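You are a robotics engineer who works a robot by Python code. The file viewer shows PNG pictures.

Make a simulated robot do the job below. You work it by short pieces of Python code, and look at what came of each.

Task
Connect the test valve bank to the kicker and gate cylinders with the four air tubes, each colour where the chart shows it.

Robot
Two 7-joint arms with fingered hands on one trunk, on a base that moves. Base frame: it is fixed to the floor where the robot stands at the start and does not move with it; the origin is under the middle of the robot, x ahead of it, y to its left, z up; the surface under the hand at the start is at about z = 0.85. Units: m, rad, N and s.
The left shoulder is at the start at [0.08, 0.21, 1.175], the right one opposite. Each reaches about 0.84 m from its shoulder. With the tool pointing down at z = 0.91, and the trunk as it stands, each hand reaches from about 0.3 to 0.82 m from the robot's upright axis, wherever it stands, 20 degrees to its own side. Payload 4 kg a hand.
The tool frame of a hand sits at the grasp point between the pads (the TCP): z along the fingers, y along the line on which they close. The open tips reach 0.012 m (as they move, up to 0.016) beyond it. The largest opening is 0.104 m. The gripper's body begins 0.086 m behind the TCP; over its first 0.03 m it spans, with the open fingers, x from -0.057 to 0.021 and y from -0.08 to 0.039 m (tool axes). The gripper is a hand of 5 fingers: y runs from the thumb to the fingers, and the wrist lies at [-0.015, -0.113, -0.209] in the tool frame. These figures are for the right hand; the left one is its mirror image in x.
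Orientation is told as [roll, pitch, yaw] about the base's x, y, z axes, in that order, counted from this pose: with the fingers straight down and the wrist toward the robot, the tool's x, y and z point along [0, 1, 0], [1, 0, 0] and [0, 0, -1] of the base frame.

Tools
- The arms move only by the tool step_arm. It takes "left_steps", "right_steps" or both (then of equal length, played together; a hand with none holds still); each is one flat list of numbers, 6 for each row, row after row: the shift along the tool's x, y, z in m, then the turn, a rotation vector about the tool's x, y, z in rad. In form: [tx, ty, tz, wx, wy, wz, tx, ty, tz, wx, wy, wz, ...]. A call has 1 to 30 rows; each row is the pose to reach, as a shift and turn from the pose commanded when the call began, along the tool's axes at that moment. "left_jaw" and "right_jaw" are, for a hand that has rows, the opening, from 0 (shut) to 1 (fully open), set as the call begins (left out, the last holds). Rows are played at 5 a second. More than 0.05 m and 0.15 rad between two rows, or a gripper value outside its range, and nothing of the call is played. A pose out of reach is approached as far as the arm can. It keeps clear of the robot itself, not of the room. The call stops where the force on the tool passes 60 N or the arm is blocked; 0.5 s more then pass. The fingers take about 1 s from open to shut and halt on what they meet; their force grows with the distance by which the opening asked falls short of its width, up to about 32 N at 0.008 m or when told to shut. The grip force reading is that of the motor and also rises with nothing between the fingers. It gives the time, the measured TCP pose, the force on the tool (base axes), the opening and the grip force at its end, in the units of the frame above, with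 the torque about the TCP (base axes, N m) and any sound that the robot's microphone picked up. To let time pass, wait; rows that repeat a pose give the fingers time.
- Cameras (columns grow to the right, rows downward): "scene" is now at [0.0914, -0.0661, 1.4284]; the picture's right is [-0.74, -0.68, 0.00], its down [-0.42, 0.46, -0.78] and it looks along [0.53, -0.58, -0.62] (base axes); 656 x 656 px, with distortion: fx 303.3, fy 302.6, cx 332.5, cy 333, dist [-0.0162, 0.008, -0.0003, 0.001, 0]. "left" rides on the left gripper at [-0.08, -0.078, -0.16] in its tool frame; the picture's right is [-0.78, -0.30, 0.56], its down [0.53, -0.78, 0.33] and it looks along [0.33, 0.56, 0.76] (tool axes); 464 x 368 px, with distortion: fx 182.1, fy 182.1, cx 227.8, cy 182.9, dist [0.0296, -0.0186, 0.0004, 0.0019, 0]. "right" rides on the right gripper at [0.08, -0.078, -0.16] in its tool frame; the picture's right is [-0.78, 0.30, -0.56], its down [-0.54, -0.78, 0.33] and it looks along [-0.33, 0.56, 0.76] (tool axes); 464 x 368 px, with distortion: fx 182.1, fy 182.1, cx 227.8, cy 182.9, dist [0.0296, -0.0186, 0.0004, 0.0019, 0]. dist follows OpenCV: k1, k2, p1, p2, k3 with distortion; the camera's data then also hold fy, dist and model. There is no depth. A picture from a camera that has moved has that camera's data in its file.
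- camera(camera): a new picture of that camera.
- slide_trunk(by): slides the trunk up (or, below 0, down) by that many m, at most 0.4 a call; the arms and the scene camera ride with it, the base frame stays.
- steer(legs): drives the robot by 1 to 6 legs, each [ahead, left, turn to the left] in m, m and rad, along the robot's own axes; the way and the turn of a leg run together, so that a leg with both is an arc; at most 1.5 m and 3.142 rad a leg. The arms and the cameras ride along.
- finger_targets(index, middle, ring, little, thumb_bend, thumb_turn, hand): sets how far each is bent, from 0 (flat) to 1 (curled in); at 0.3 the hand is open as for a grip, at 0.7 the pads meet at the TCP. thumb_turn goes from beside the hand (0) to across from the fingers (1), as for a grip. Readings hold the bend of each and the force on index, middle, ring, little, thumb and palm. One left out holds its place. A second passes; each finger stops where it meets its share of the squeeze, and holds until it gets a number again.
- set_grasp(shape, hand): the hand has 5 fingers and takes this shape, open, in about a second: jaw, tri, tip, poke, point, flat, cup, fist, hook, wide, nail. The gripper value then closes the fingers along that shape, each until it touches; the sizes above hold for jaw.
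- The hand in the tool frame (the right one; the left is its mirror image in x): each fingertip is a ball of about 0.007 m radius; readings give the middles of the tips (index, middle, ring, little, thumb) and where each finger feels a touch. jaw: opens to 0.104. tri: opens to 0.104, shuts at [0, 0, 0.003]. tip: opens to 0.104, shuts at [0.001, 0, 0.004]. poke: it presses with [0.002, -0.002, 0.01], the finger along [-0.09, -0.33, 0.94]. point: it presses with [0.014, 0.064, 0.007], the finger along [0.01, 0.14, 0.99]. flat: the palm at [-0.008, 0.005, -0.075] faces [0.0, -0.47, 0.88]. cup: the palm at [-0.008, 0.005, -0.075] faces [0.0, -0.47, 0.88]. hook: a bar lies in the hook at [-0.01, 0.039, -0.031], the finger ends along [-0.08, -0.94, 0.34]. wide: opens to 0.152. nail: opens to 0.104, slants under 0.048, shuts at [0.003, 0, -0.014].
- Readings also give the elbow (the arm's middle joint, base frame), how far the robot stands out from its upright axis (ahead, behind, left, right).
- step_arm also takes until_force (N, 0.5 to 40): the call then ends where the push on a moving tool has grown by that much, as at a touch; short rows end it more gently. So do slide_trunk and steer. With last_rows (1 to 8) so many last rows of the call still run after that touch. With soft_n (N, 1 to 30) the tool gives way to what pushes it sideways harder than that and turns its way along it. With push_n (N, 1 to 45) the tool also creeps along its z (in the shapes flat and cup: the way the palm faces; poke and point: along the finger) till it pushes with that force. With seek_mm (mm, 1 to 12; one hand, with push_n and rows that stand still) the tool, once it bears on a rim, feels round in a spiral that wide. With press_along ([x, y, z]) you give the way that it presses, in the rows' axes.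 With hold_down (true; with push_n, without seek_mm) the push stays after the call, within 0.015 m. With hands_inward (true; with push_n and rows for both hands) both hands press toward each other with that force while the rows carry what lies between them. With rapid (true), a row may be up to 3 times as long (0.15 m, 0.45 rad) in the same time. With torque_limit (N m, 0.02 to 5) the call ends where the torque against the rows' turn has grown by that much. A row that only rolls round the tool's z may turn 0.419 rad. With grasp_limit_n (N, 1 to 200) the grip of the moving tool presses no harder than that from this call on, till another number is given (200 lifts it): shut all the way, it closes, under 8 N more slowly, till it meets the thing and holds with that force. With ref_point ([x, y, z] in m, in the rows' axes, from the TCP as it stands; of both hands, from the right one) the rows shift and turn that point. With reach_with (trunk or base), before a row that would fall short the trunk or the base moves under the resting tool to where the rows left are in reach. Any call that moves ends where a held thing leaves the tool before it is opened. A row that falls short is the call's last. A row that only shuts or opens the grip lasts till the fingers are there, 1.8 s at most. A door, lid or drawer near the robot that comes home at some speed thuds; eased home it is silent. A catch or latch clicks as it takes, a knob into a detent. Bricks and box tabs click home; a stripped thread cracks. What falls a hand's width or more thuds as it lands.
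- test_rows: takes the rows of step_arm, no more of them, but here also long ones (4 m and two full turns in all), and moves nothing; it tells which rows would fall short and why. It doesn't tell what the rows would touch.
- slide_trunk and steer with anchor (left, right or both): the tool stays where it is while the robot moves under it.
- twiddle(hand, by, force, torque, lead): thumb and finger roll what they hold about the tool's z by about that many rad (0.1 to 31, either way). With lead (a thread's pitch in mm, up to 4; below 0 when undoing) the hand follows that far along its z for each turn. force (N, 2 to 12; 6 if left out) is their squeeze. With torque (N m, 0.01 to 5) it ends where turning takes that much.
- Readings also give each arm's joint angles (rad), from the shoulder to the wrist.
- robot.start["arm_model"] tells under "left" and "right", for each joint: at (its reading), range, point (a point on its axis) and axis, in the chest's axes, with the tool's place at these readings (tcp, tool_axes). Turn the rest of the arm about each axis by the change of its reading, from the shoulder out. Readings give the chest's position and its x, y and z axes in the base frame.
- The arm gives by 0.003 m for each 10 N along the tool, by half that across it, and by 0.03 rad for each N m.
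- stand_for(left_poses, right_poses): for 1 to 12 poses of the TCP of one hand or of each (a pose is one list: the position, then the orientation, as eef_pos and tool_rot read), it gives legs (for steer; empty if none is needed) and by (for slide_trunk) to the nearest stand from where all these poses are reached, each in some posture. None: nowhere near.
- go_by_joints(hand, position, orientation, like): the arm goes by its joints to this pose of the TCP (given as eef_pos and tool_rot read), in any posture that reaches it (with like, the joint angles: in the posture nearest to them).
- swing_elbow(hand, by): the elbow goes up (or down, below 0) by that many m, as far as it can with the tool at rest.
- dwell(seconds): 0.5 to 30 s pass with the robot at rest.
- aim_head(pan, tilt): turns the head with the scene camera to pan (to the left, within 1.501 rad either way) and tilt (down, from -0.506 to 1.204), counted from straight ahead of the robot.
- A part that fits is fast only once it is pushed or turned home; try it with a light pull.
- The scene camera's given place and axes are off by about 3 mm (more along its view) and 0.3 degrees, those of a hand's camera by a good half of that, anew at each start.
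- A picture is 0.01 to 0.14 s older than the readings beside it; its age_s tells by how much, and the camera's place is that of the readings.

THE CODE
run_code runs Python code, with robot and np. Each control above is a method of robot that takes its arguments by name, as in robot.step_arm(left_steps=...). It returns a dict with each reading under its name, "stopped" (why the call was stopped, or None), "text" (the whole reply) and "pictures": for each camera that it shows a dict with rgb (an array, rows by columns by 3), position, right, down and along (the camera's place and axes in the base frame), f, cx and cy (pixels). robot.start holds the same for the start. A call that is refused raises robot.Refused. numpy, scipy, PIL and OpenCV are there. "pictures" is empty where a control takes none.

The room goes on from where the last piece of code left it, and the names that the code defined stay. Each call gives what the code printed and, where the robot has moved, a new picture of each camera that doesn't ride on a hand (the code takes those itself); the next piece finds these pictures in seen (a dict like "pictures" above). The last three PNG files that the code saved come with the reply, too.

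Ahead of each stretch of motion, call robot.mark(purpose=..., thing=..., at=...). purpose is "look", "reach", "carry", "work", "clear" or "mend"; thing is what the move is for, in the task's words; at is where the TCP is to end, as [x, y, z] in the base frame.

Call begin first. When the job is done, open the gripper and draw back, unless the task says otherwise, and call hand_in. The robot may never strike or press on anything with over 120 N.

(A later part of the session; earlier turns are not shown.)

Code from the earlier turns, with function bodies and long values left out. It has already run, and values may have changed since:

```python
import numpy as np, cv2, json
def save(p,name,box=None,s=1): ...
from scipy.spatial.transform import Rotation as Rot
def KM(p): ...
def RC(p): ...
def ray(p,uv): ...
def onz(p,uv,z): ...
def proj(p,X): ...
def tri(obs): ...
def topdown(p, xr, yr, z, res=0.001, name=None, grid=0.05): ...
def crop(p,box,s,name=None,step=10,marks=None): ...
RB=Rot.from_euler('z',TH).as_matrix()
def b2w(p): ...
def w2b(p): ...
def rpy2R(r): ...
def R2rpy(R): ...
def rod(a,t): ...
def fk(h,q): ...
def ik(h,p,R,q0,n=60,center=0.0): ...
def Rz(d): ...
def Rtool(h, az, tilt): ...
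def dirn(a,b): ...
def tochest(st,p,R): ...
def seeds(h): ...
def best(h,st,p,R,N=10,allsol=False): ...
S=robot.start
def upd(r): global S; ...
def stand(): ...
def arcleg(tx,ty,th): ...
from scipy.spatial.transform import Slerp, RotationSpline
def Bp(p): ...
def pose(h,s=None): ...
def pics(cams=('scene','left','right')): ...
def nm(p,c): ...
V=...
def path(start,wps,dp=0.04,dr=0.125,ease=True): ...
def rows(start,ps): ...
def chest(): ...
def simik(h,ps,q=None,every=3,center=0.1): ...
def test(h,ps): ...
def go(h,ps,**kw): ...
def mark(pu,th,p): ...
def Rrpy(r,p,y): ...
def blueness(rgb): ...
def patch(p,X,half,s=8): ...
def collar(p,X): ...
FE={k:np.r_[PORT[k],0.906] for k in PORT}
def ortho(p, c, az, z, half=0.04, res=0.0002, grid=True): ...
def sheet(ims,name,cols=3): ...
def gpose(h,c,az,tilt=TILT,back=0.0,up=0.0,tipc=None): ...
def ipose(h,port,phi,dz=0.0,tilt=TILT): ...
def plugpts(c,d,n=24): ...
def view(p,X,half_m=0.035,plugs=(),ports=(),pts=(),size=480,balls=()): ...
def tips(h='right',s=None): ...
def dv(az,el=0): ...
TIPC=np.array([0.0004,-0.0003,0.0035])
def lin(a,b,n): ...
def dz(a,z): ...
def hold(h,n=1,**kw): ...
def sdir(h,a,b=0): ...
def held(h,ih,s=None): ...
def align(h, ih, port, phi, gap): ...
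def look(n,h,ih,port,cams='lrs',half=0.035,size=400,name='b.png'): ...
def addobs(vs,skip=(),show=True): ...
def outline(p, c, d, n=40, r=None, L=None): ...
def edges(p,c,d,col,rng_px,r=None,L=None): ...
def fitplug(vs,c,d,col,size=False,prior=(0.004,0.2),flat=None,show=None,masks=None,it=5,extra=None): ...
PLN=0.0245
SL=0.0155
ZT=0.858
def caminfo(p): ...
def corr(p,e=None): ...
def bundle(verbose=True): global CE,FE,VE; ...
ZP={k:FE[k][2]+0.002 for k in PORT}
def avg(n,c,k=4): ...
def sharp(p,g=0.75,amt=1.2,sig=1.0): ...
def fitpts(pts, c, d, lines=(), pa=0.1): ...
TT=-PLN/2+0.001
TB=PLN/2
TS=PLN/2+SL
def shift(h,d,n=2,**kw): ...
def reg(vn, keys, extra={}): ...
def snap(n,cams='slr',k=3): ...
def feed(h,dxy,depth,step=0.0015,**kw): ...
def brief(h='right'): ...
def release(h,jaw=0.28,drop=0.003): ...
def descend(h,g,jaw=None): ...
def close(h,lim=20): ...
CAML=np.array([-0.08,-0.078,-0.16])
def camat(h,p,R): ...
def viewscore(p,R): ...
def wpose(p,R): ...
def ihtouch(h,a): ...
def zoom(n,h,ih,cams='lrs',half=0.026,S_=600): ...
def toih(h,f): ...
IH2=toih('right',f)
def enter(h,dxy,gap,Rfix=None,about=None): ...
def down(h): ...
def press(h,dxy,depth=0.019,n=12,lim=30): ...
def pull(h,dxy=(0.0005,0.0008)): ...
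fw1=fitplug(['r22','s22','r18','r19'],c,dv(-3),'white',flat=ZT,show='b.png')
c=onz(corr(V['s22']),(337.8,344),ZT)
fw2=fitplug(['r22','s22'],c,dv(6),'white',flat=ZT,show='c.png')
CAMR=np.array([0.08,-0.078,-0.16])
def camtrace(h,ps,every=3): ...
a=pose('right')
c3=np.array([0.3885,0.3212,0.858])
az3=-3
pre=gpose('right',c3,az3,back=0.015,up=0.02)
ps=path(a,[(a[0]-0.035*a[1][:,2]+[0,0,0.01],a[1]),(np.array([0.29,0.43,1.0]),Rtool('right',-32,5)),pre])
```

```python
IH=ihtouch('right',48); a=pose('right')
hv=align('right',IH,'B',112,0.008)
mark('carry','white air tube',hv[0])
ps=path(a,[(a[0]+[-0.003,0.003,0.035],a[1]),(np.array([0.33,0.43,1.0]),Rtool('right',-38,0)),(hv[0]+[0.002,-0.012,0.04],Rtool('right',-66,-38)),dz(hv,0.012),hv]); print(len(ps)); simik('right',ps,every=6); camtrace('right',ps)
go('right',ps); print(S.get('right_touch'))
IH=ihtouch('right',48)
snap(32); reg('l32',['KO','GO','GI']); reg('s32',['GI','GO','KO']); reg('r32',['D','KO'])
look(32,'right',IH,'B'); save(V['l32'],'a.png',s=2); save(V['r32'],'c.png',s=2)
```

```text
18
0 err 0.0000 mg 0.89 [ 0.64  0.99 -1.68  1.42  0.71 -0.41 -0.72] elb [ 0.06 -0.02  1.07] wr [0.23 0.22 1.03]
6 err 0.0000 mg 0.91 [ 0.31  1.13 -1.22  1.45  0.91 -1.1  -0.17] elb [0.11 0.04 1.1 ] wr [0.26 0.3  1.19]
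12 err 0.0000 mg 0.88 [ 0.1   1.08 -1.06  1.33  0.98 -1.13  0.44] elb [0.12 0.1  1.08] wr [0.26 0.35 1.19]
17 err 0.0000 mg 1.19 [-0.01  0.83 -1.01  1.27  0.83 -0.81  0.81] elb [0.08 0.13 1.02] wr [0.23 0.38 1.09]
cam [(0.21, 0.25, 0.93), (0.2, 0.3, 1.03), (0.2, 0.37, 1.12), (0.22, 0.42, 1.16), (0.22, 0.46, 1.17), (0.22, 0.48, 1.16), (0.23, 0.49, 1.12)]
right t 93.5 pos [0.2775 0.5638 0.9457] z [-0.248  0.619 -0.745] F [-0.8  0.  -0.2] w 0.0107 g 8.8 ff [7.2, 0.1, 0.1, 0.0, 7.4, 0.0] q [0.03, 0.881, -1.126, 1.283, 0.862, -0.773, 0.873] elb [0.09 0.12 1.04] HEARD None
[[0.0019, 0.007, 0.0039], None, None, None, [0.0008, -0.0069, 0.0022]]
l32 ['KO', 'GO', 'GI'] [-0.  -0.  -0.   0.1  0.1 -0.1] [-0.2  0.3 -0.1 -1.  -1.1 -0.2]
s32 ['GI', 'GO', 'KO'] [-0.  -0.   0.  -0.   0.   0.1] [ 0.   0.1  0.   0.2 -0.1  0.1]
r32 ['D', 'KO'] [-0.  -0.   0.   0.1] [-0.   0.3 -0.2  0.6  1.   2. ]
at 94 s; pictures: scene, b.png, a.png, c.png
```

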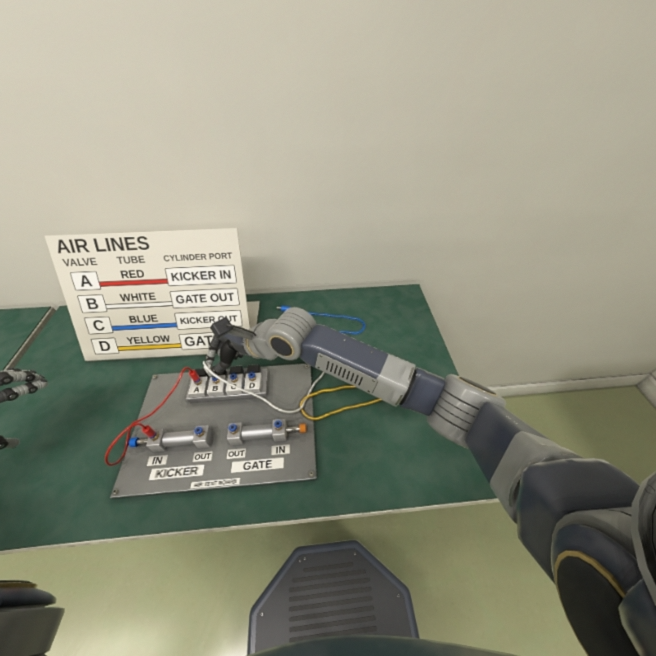

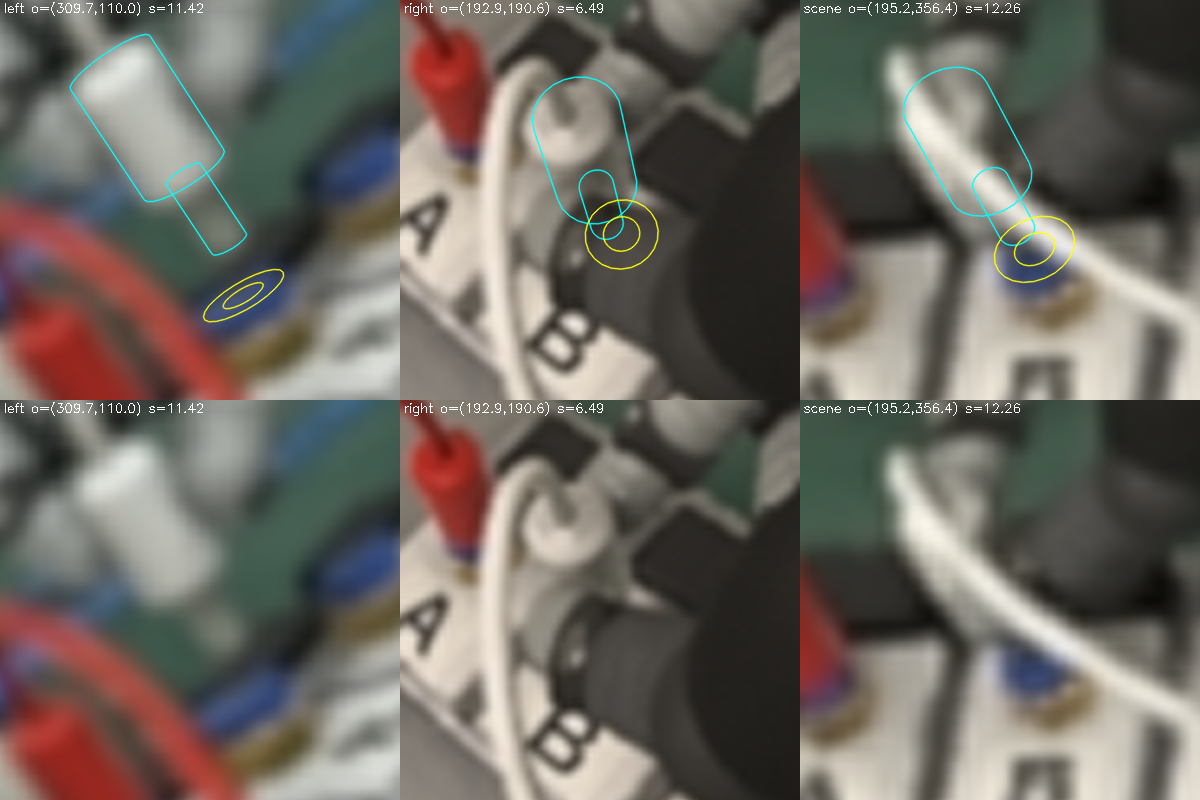

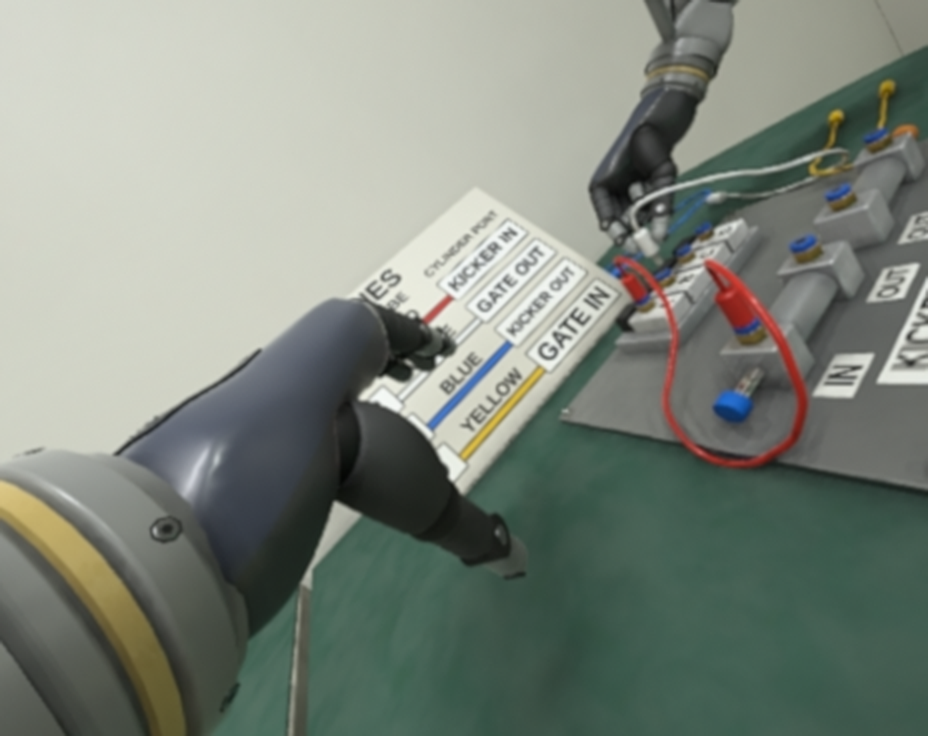

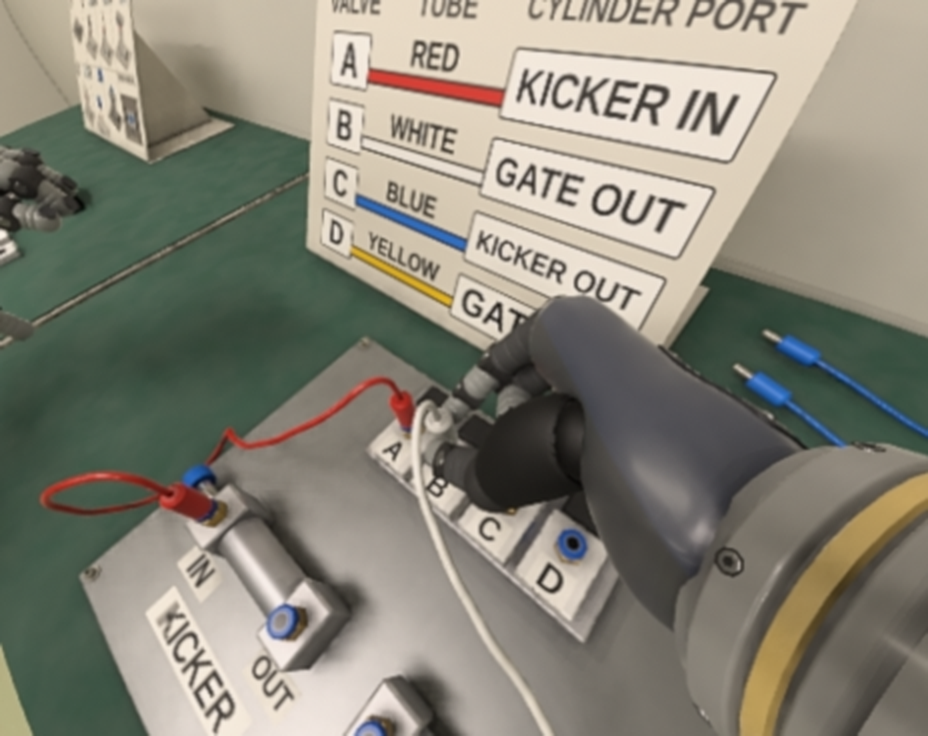

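```python
reg('l32',['KO','GO','GI','C','D']); reg('r32',['D','KO'])
zoom(32,'right',IH,'lr')
for c in 'lr': print(c,'hole',proj(corr(V[c+'32']),np.r_[FE['B'][:2],0.906])[0].round(1))
```

```text
l32 ['KO', 'GO', 'GI', 'C', 'D'] [ 0.  -0.1  0.   0.1  0.2 -0.1 -0.2  0.1 -0.1  0.1] [-1.3  0.4 -1.8  1.2 -0.4  0.1]
r32 ['D', 'KO'] [-0.  -0.   0.   0.1] [-0.   0.3 -0.2  0.6  1.   2. ]
l pred top [319.9 115.6] bottom [326. 125.] tip [330. 131.]
r pred top [220.3 208.9] bottom [223.1 219.2] tip [224.8 225.1]
l hole [331.2 135.6]
r hole [227.  226.6]
at 94 s; pictures: a.png, b.png
```

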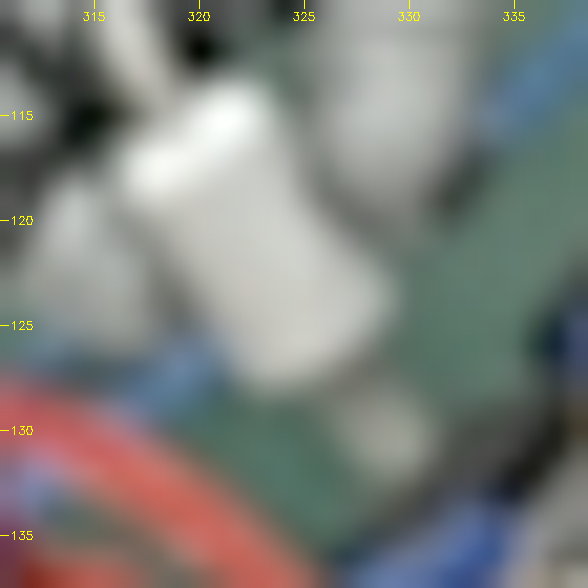

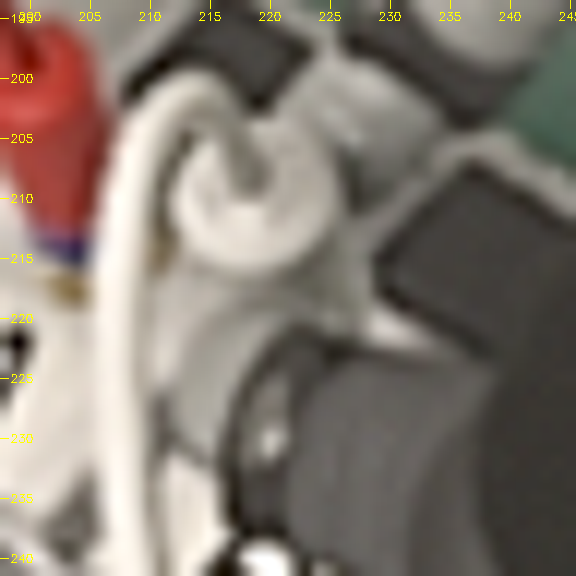

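```python
hp=held('right',IH)
f=fitpts([('r32',TT,(218.8,209.7)),('l32',TT,(319.7,116.1)),('l32',TB,(325.7,125.2)),('l32',TS-0.0005,(329.5,131.1))],*hp,lines=[('r32',(221.7,220))])
tip=f[0]+f[1]*TS; print(f,'tip',tip,FE['B'],hp)
IH2=toih('right',f)
# bias check on the seated red plugs
reg('l29',['KO','GO','GI','C','D']); reg('s29',['GI','GO','KO','B','C','D'])
ims=[]
for k in ('A','KI'):
    cs=np.r_[FE[k][:2],0.906+PLN/2]
    ims+=[view(sharp(V[v]),cs,0.025,plugs=[(cs,np.array([0,0,-1.]))],size=400) for v in ('l32','r32','s32')]
sheet(ims,'a.png',3)
```

```text
res [-0.1 -0.4  0.4 -0.4  0.3  0.2  0.1  0.3  0.1]
(array([0.27529533, 0.56787805, 0.9443241 ]), array([ 0.02119843,  0.02678651, -0.99941638])) tip [0.27588358 0.56862138 0.9165903 ] [0.27954375 0.56702723 0.90410047] (array([0.27636945, 0.56659746, 0.9443277 ]), array([ 0.00484949, -0.00130896, -0.99998738]))
l29 ['KO', 'GO', 'GI', 'C', 'D'] [-0.  -0.1 -0.   0.   0.2 -0.2  0.1  0.1 -0.3  0.2] [-1.   0.3 -1.2  0.9 -1.4  0.6]
s29 ['GI', 'GO', 'KO', 'B', 'C', 'D'] [ 0.   0.1 -0.  -0.   0.2 -0.1  0.   0.1 -0.2  0.1  0.  -0.1] [ 0.   0.   0.1  0.  -0.1  0.1]
at 94 s; pictures: a.png
```

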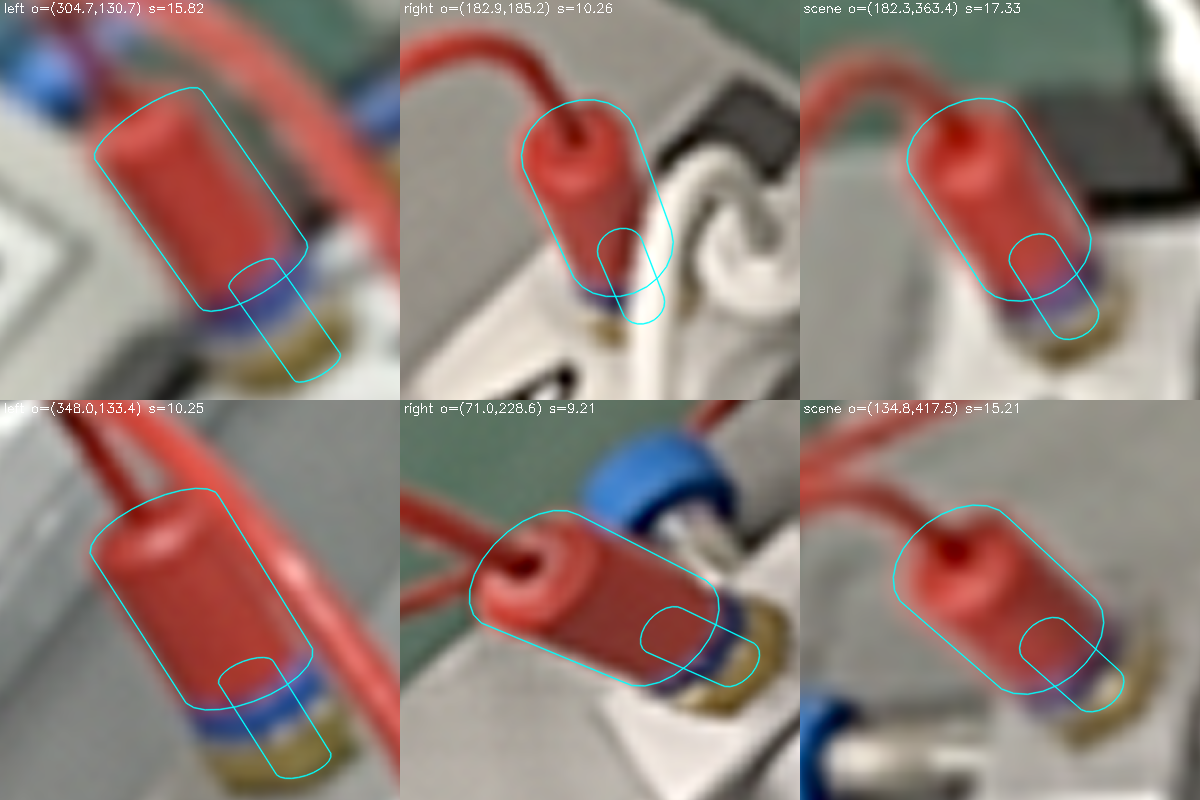

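```python
mark('work','white air tube into valve B',pose('right')[0]-[0,0,0.026])
din=enter('right',(0.0035,-0.0013),0.0105)
snap(33,'lr'); V['l33']['ve']=V['l32']['ve']; zoom(33,'right',IH2,'lr')
```

```text
STOPPED: stopped in row 11 (right hand): the force on the tool changed by as much as was asked; the commanded pose now lies on the row's line, as far along as the tool got
right t 96.2 pos [0.2823 0.5617 0.9284] z [-0.249  0.618 -0.746] F [ 0.4  1.  -2.5] w 0.01 g 18.2 ff [15.0, 0.0, 0.0, 0.0, 15.3, 0.0] q [0.024, 0.86, -1.124, 1.237, 0.878, -0.737, 0.826] elb [0.08 0.12 1.03] HEARD None
sunk 0.0173 in hole 0.0068 [[0.0008, 0.0072, 0.0039], None, None, None, [0.0011, -0.0076, 0.0033]]
l pred top [323.4 122.7] bottom [329.1 132. ] tip [332.8 138. ]
r pred top [219.1 209.1] bottom [221.8 218.8] tip [223.4 224.3]
at 96 s; pictures: scene, a.png, b.png
```

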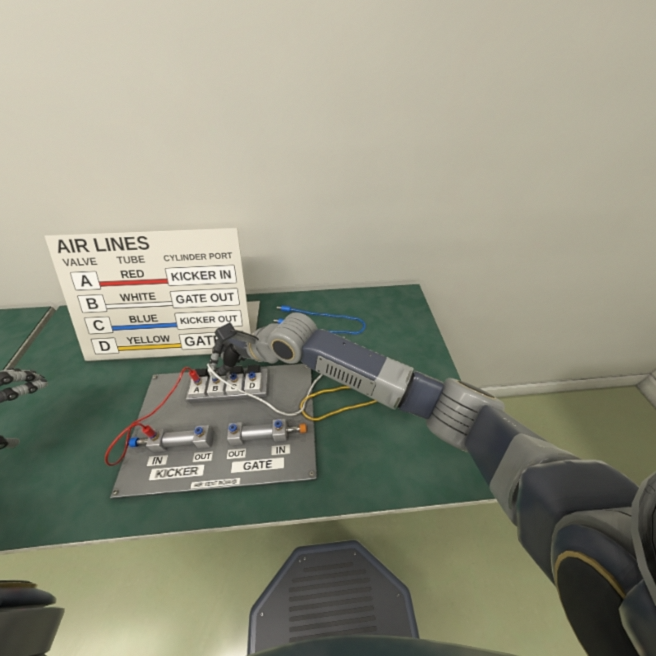

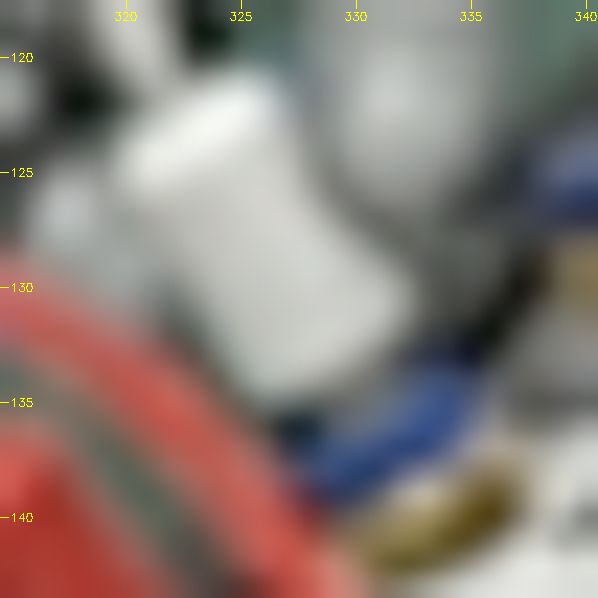

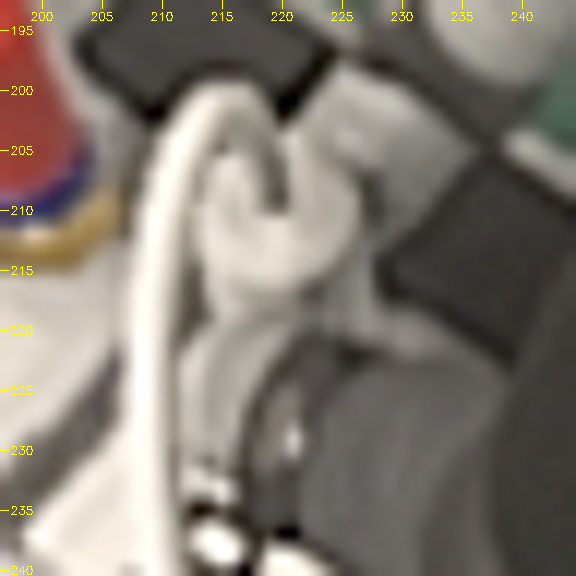

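```python
r=press('right',(-0.002,-0.0014),depth=0.020)
snap(34,'l',1); V['l34']['ve']=V['l32']['ve']
ims=[view(sharp(V['l34']),FE['B']+[0,0,0.012],0.03,size=450)]
if r.get('heard') and 'snap' in str(r['heard']):
    pull('right'); snap(35,'l',1); V['l35']['ve']=V['l32']['ve']; ims.append(view(sharp(V['l35']),FE['B']+[0,0,0.012],0.03,size=450))
sheet(ims,'a.png',2)
```

```text
right t 99.0 pos [0.2818 0.5614 0.9182] z [-0.246  0.627 -0.739] F [ 0.9  0.5 10.7] w 0.0083 g 30.3 ff [27.3, 0.0, 0.1, 0.1, 27.7, 0.0] q [0.024, 0.838, -1.124, 1.216, 0.881, -0.698, 0.796] elb [0.08 0.12 1.03] HEARD snap
sunk 0.0102 [[0.0024, 0.007, 0.0036], None, None, None, [0.002, -0.0055, 0.0034]]
right t 100.4 pos [0.2817 0.5624 0.9211] z [-0.25   0.618 -0.745] F [ 1.3  0.5 -3. ] w 0.0075 g 30.2 ff [26.4, 0.0, 0.1, 0.0, 23.7, 0.0] q [0.019, 0.845, -1.119, 1.229, 0.871, -0.726, 0.813] elb [0.08 0.12 1.03] HEARD None
[[0.0008, 0.0073, 0.0039], None, None, None, [0.0014, -0.0056, 0.0028]]
at 100 s; pictures: scene, a.png
```

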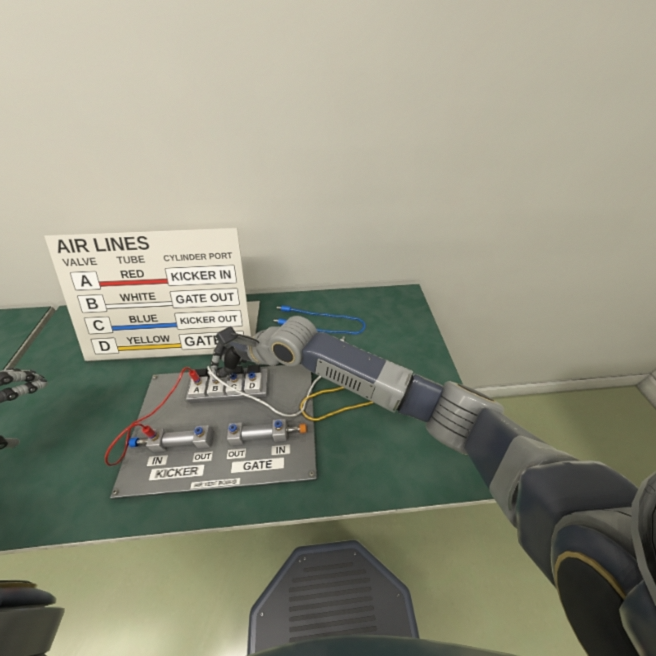

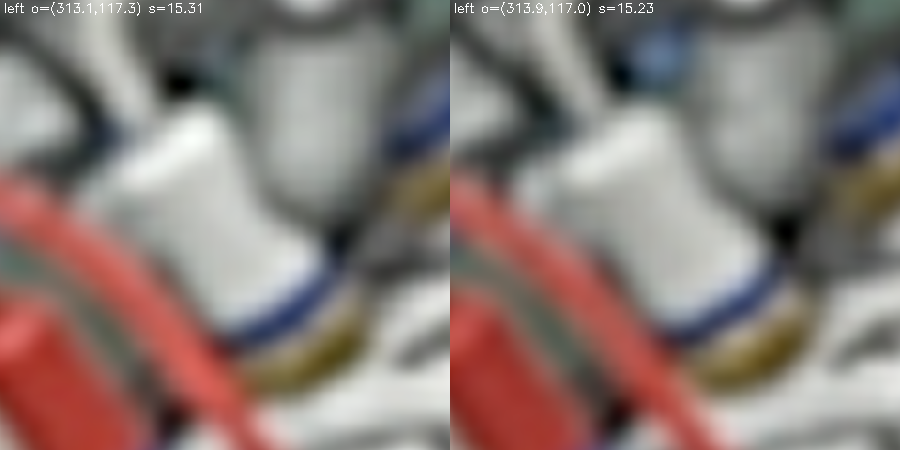

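```python
a=pose('right'); mark('clear','white air tube',a[0]-0.04*a[1][:,2])
release('right',0.26,0.002)
a=pose('right')
tgt=(np.array([0.35,0.30,0.985]),Rtool('right',-28,14))
mark('reach','white air tube',(0.38,0.28,0.86))
ps=path(a,[(a[0]-0.035*a[1][:,2]+[0.003,0,0.008],a[1]),(np.array([0.32,0.44,1.0]),Rtool('right',-50,-17)),tgt])
go('right',ps)
snap(36); save(V['r36'],'a.png',s=2); crop(V['s36'],(160,280,420,460),4,'b.png',step=20)
```

```text
right t 101.5 pos [0.2806 0.5627 0.92  ] z [-0.251  0.62  -0.744] F [ 0.5 -0.2 -0.1] w 0.0278 g 0.1 ff [0.1, 0.0, 0.0, 0.0, 0.0, 0.0] q [0.019, 0.843, -1.119, 1.229, 0.869, -0.724, 0.815] elb [0.08 0.12 1.03] HEARD None
right t 104.4 pos [0.3499 0.2997 0.9872] z [ 0.211 -0.115 -0.971] F [-0.4 -0.1 -0.4] w 0.0277 g 0.0 ff [0.0, 0.1, 0.0, 0.0, 0.1, 0.1] q [0.548, 1.182, -1.288, 1.51, 1.093, -1.126, -0.297] elb [ 0.09 -0.02  1.11] HEARD None
at 104 s; pictures: scene, a.png, b.png
```

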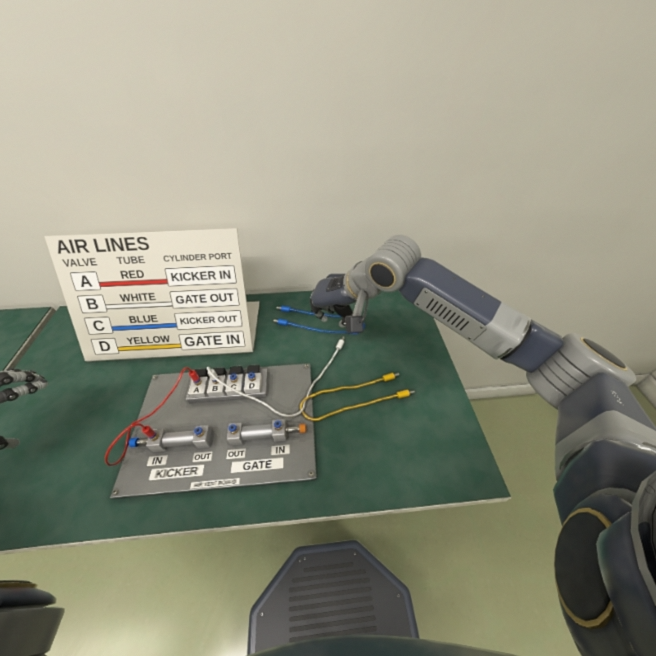

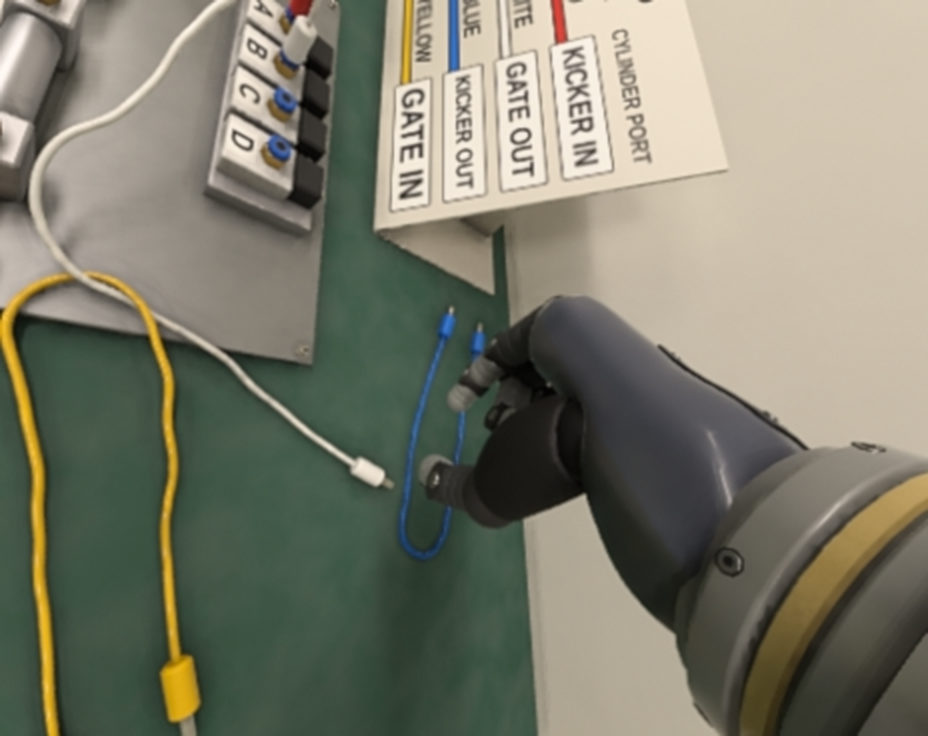

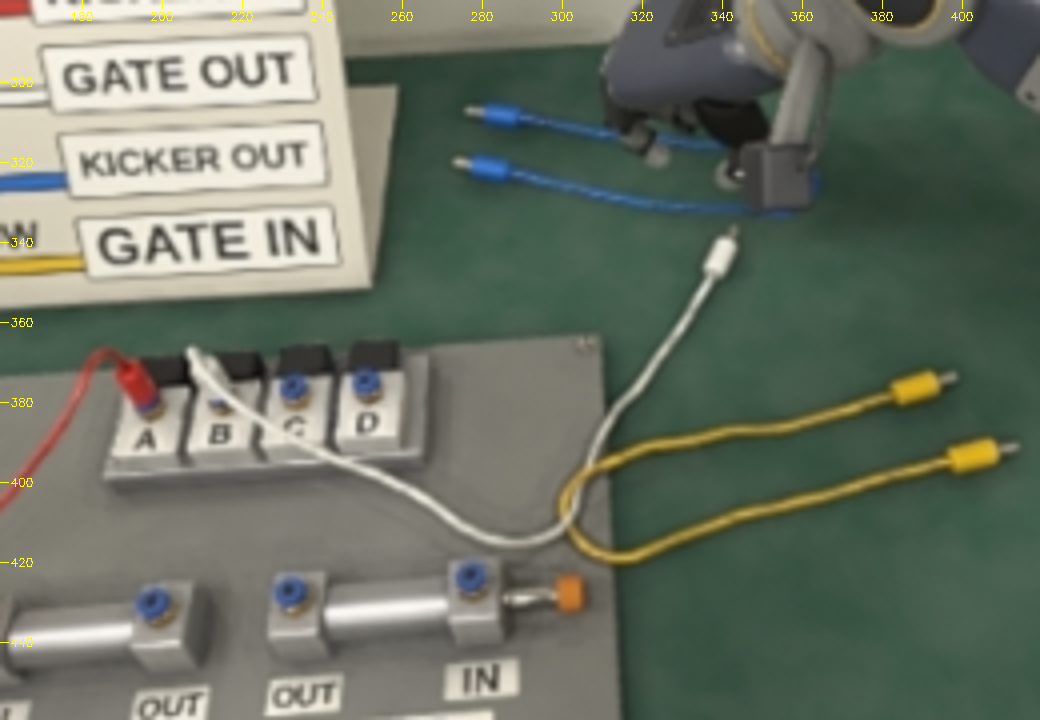

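```python
reg('s36',['GI','GO','KO','C','D']); reg('r36',['C','D'])
c=onz(corr(V['s36']),(281.5,321.7),ZT); fb1=fitplug(['r36','s36'],c,dv(72),'blue',flat=ZT,show='a.png'); print(fb1,np.degrees(np.arctan2(fb1[1][1],fb1[1][0])))
c=onz(corr(V['s36']),(284.7,308),ZT); print(c)
cb=fb1[0].copy(); cb[2]=ZT; azb=np.degrees(np.arctan2(fb1[1][1],fb1[1][0]))
g=gpose('right',cb,azb-180,tilt=-35); pre=gpose('right',cb,azb-180,tilt=-35,back=0.015,up=0.02)
ps=path(pose('right'),[pre]); q=simik('right',ps+[g],every=4); test('right',ps+[g]); camtrace('right',ps)
def align2(h,ih,port,phi,gap,a=35):
    R=Rtool(h,phi,90-a); d=R@ih[1]; ax=np.cross(d,[0,0,-1.]); n=np.linalg.norm(ax)
    if n>1e-9: R=Rot.from_rotvec(ax/n*np.arcsin(n)).as_matrix()@R
    c=np.r_[FE[port][:2],ZP[port]+gap+SL+PLN/2]
    return c-R@ih[0],R
IHb=(TIPC,sdir('right',180-35)); print(g[1]@IHb[1])
for port in ('C','KO'):
  for phi in (20,40,60):
    hv=align2('right',IHb,port,phi,0.008)
    ps2=path(g,[dz(g,0.04),(np.array([0.34,0.42,1.02]),Rtool('right',-35,8)),dz(hv,0.04),dz(hv,-0.024)]); print(port,phi,len(ps2)); simik('right',ps2,q,every=100); camtrace('right',ps2,100)
```

```text
s36 ['GI', 'GO', 'KO', 'C', 'D'] [ 0.   0.1 -0.   0.1  0.1 -0.1 -0.1  0.  -0.  -0. ] [ 0.1  0.1  0.   0.1 -0.2  0.1]
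r36 ['C', 'D'] [ 0.1 -0.1 -0.1  0.1] [ 0.9 -0.2 -0.1 -0.5 -1.4 -1.8]
(array([0.48053617, 0.42645891, 0.85798263]), array([ 0.53951439,  0.79040541, -0.29014394])) 55.68336310862518
[0.5329432  0.41960279 0.858     ]
0 err 0.0000 mg 0.90 [ 0.54  1.17 -1.28  1.49  1.07 -1.11 -0.25] elb [ 0.09 -0.01  1.11] wr [0.27 0.22 1.19]
4 err 0.0000 mg 1.02 [ 0.44  1.04 -1.23  1.41  0.78 -0.99  0.26] elb [0.09 0.02 1.08] wr [0.27 0.24 1.15]
8 err 0.0000 mg 1.07 [ 0.28  0.92 -1.11  1.28  0.44 -0.94  0.82] elb [0.08 0.06 1.05] wr [0.28 0.28 1.11]
12 err 0.0000 mg 1.02 [ 0.04  0.88 -0.95  1.06  0.13 -0.94  1.4 ] elb [0.09 0.12 1.04] wr [0.29 0.33 1.07]
16 err 0.0000 mg 0.68 [-0.2   0.91 -0.8   0.71 -0.06 -0.84  1.8 ] elb [0.09 0.18 1.04] wr [0.31 0.38 1.02]
every row is in reach
right fingertips at the last pose, as now bent (base frame): [[0.627, -0.739, 0.857], [0.627, -0.695, 0.893], [0.621, -0.678, 0.891], [0.615, -0.666, 0.889], [0.663, -0.716, 0.858]]
cam [(0.22, 0.29, 1.12), (0.25, 0.33, 1.11), (0.28, 0.37, 1.1), (0.32, 0.4, 1.09), (0.36, 0.42, 1.08), (0.4, 0.44, 1.07), (0.4, 0.44, 1.07)]
[5.63765898e-01 8.25934629e-01 6.68414998e-17]
C 20 28
0 err 0.0000 mg 0.73 [-0.19  0.91 -0.77  0.77 -0.05 -0.89  1.76] elb [0.09 0.18 1.04] wr [0.31 0.38 1.04]
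27 err 0.0000 mg 1.08 [ 0.22  0.85 -1.48  1.49  0.59 -0.51 -0.88] elb [0.08 0.08 1.04] wr [0.16 0.36 1.05]
cam [(0.4, 0.45, 1.06), (0.14, 0.39, 0.95)]
C 40 30
0 err 0.0000 mg 0.73 [-0.19  0.91 -0.77  0.77 -0.05 -0.89  1.76] elb [0.09 0.18 1.04] wr [0.31 0.38 1.04]
29 err 0.0000 mg 1.04 [ 0.23  0.83 -1.3   1.33  1.48 -0.67 -1.96] elb [0.07 0.08 1.03] wr [0.23 0.33 1.05]
cam [(0.4, 0.45, 1.06), (0.19, 0.35, 0.95)]
C 60 32
0 err 0.0000 mg 0.74 [-0.19  0.91 -0.77  0.77 -0.05 -0.89  1.76] elb [0.09 0.18 1.04] wr [0.31 0.38 1.04]
31 err 0.0000 mg 0.54 [ 0.03  0.83 -0.91  1.03  1.65 -1.16 -2.46] elb [0.08 0.12 1.02] wr [0.29 0.33 1.05]
cam [(0.4, 0.45, 1.06), (0.26, 0.33, 0.95)]
KO 20 28
0 err 0.0000 mg 0.73 [-0.19  0.91 -0.77  0.77 -0.05 -0.89  1.76] elb [0.09 0.18 1.04] wr [0.31 0.38 1.04]
27 err 0.0000 mg 0.90 [ 0.02  0.76 -1.57  1.66  0.04 -0.74 -0.34] elb [0.07 0.12 1.02] wr [0.04 0.42 1.05]
cam [(0.4, 0.45, 1.06), (0.02, 0.45, 0.95)]
KO 40 30
0 err 0.0000 mg 0.73 [-0.19  0.91 -0.77  0.77 -0.05 -0.89  1.76] elb [0.09 0.18 1.04] wr [0.31 0.38 1.04]
29 err 0.0000 mg 0.96 [ 0.16  0.87 -1.61  1.6   0.84 -0.46 -1.14] elb [0.09 0.09 1.04] wr [0.11 0.39 1.05]
cam [(0.4, 0.45, 1.06), (0.07, 0.41, 0.95)]
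KO 60 32
0 err 0.0000 mg 0.74 [-0.19  0.91 -0.77  0.77 -0.05 -0.89  1.76] elb [0.09 0.18 1.04] wr [0.31 0.38 1.04]
31 err 0.0000 mg 0.88 [ 0.1   0.76 -1.27  1.4   1.53 -0.84 -2.12] elb [0.06 0.11 1.01] wr [0.17 0.38 1.05]
cam [(0.4, 0.45, 1.06), (0.14, 0.39, 0.95)]
at 104 s; pictures: scene, a.png
```

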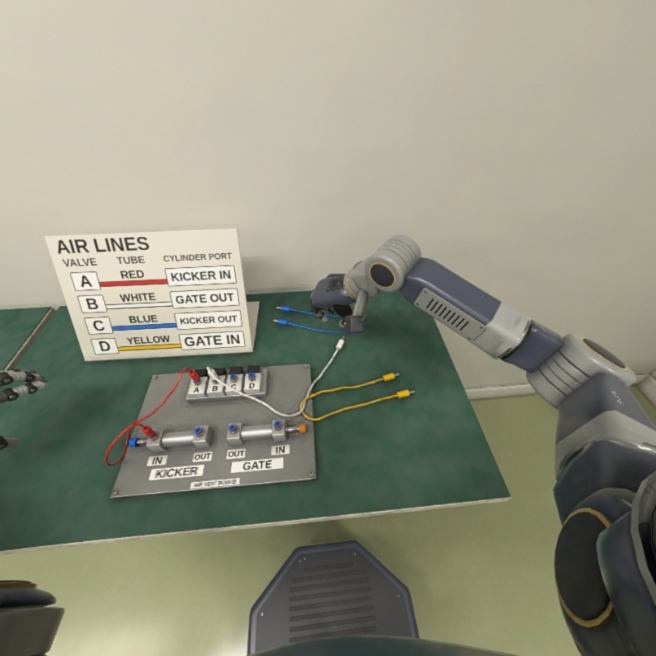

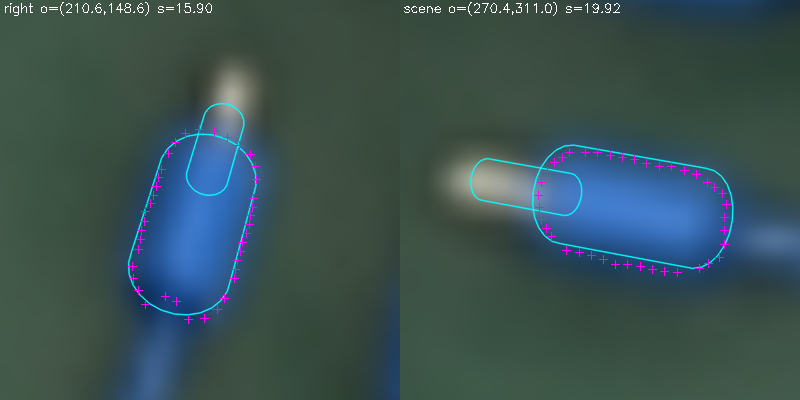

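```python
sheet([ortho(sharp(V[v]),(0.4805,0.4275),70,ZT,half=0.05,res=0.00025) for v in ('r36','s36','r32')],'a.png',3)
```

```text
at 104 s; pictures: a.png
```

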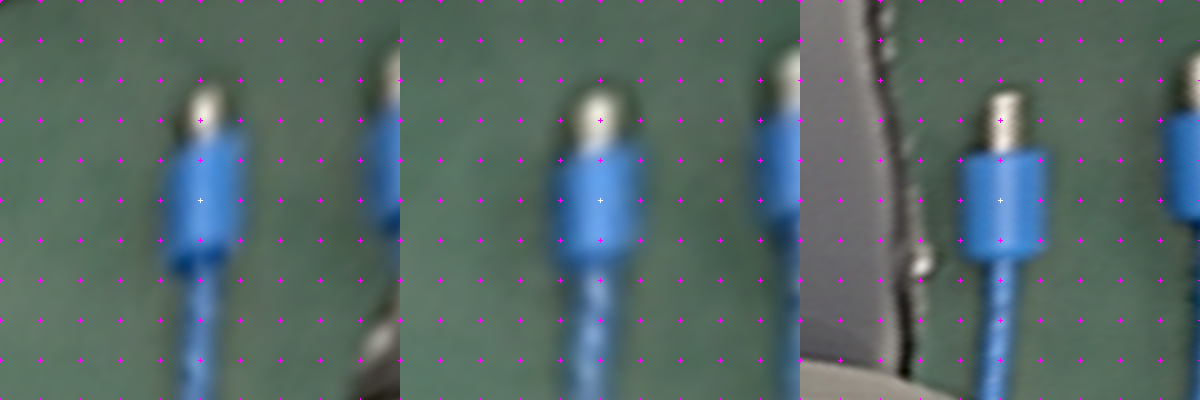

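```python
cb=np.array([0.4807,0.4266,ZT]); azb=68
g=gpose('right',cb,azb-180,tilt=-35); pre=gpose('right',cb,azb-180,tilt=-35,back=0.012,up=0.018)
mark('reach','blue air tube',g[0])
a=pose('right'); sl=Slerp([0,1],Rot.from_matrix([a[1],pre[1]]))
go('right',path(a,[(np.array([0.44,0.385,0.945]),sl(0.7).as_matrix()),pre]))
snap(37,'sr',1); save(V['r37'],'a.png',s=2)
sheet([view(sharp(V[v]),cb+[0,0,0.01],0.05,size=600,balls=tips(),plugs=[(cb,dv(azb))]) for v in ('r37','s37')],'b.png',2)
```

```text
right t 108.0 pos [0.4786 0.4168 0.8875] z [ 0.22   0.537 -0.814] F [ 0.4 -0.   0.2] w 0.0277 g 0.1 ff [0.0, 0.0, 0.0, 0.1, 0.0, 0.1] q [-0.033, 0.923, -0.922, 0.857, 0.234, -0.77, 1.484] elb [0.09 0.13 1.04] HEARD None
at 108 s; pictures: scene, a.png, b.png
```

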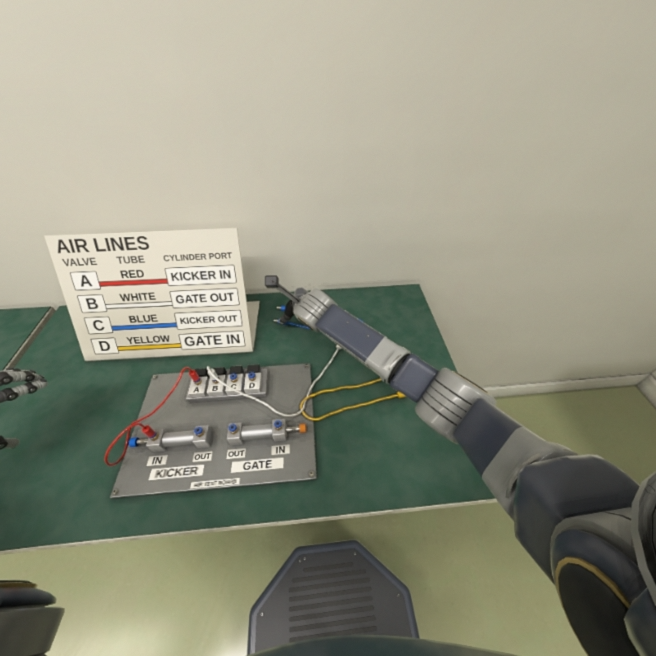

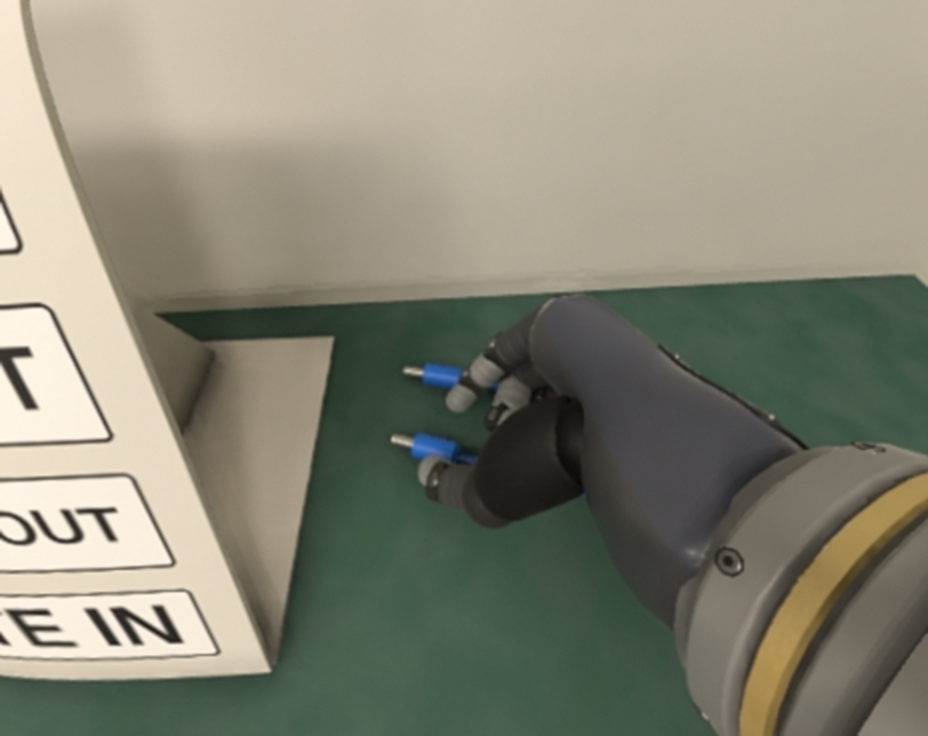

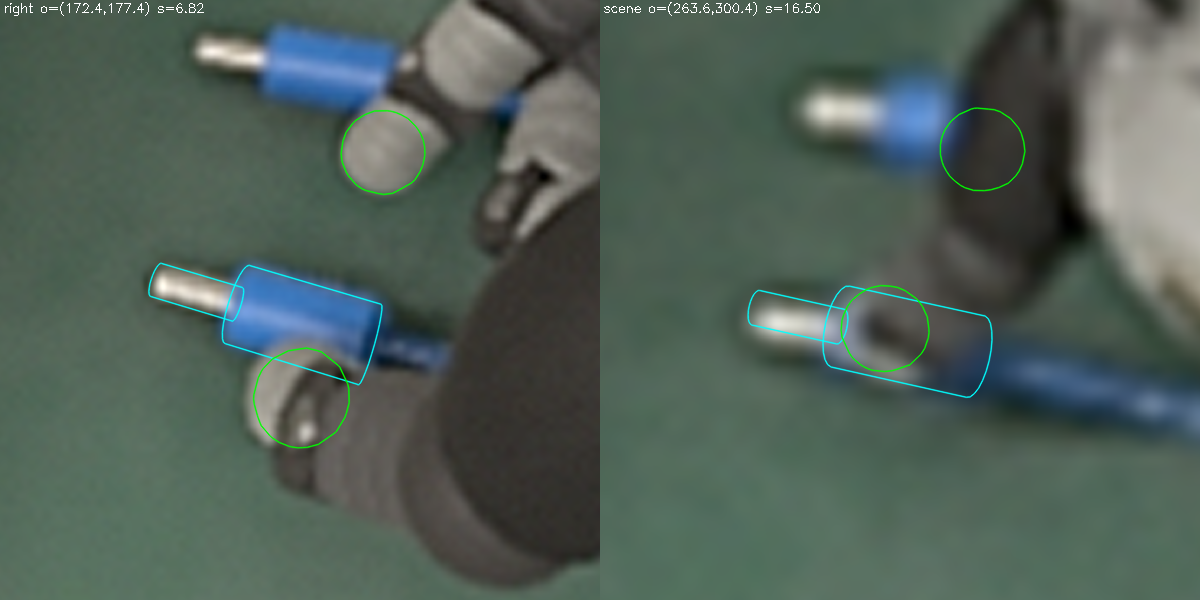

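```python
descend('right',g)
snap(38,'r',0)
if abs(np.mean(tips('right'),0)[2]-0.858)<0.0025 and max(S['right_finger forces'][1:4])<0.4:
    close('right')
snap(39,'r',1)
sheet([view(sharp(V[v]),cb,0.04,size=600) for v in ('r38','r39')],'b.png',2)
```

```text
STOPPED: stopped in row 7 (right hand): the force on the tool changed by as much as was asked; the commanded pose now lies on the row's line, as far along as the tool got
right t 110.3 pos [0.4806 0.4248 0.8632] z [ 0.208  0.53  -0.822] F [0.3 0.4 0.7] w 0.0269 g 0.1 ff [0.1, 0.1, 0.0, 0.1, 0.8, 0.0] q [-0.093, 0.929, -0.913, 0.747, 0.22, -0.707, 1.501] elb [0.1  0.15 1.05] HEARD None
[[0.5002 0.4194 0.86  ]
 [0.4601 0.4346 0.8606]] [None, None, None, None, [-0.0048, -0.0236, 0.0124]]
right t 112.4 pos [0.4796 0.4242 0.8632] z [ 0.21   0.531 -0.821] F [1.  1.7 3.3] w 0.0077 g 19.0 ff [16.3, 0.1, 0.0, 0.0, 15.6, 0.1] q [-0.089, 0.927, -0.913, 0.75, 0.218, -0.707, 1.501] elb [0.1  0.15 1.04] HEARD None
[[0.0012, 0.0063, 0.0048], None, None, None, [-0.0027, -0.007, 0.0044]] [0.0028, 0.0088, 0.0045] [-0.0023, -0.012, 0.0027]
at 113 s; pictures: scene, b.png
```

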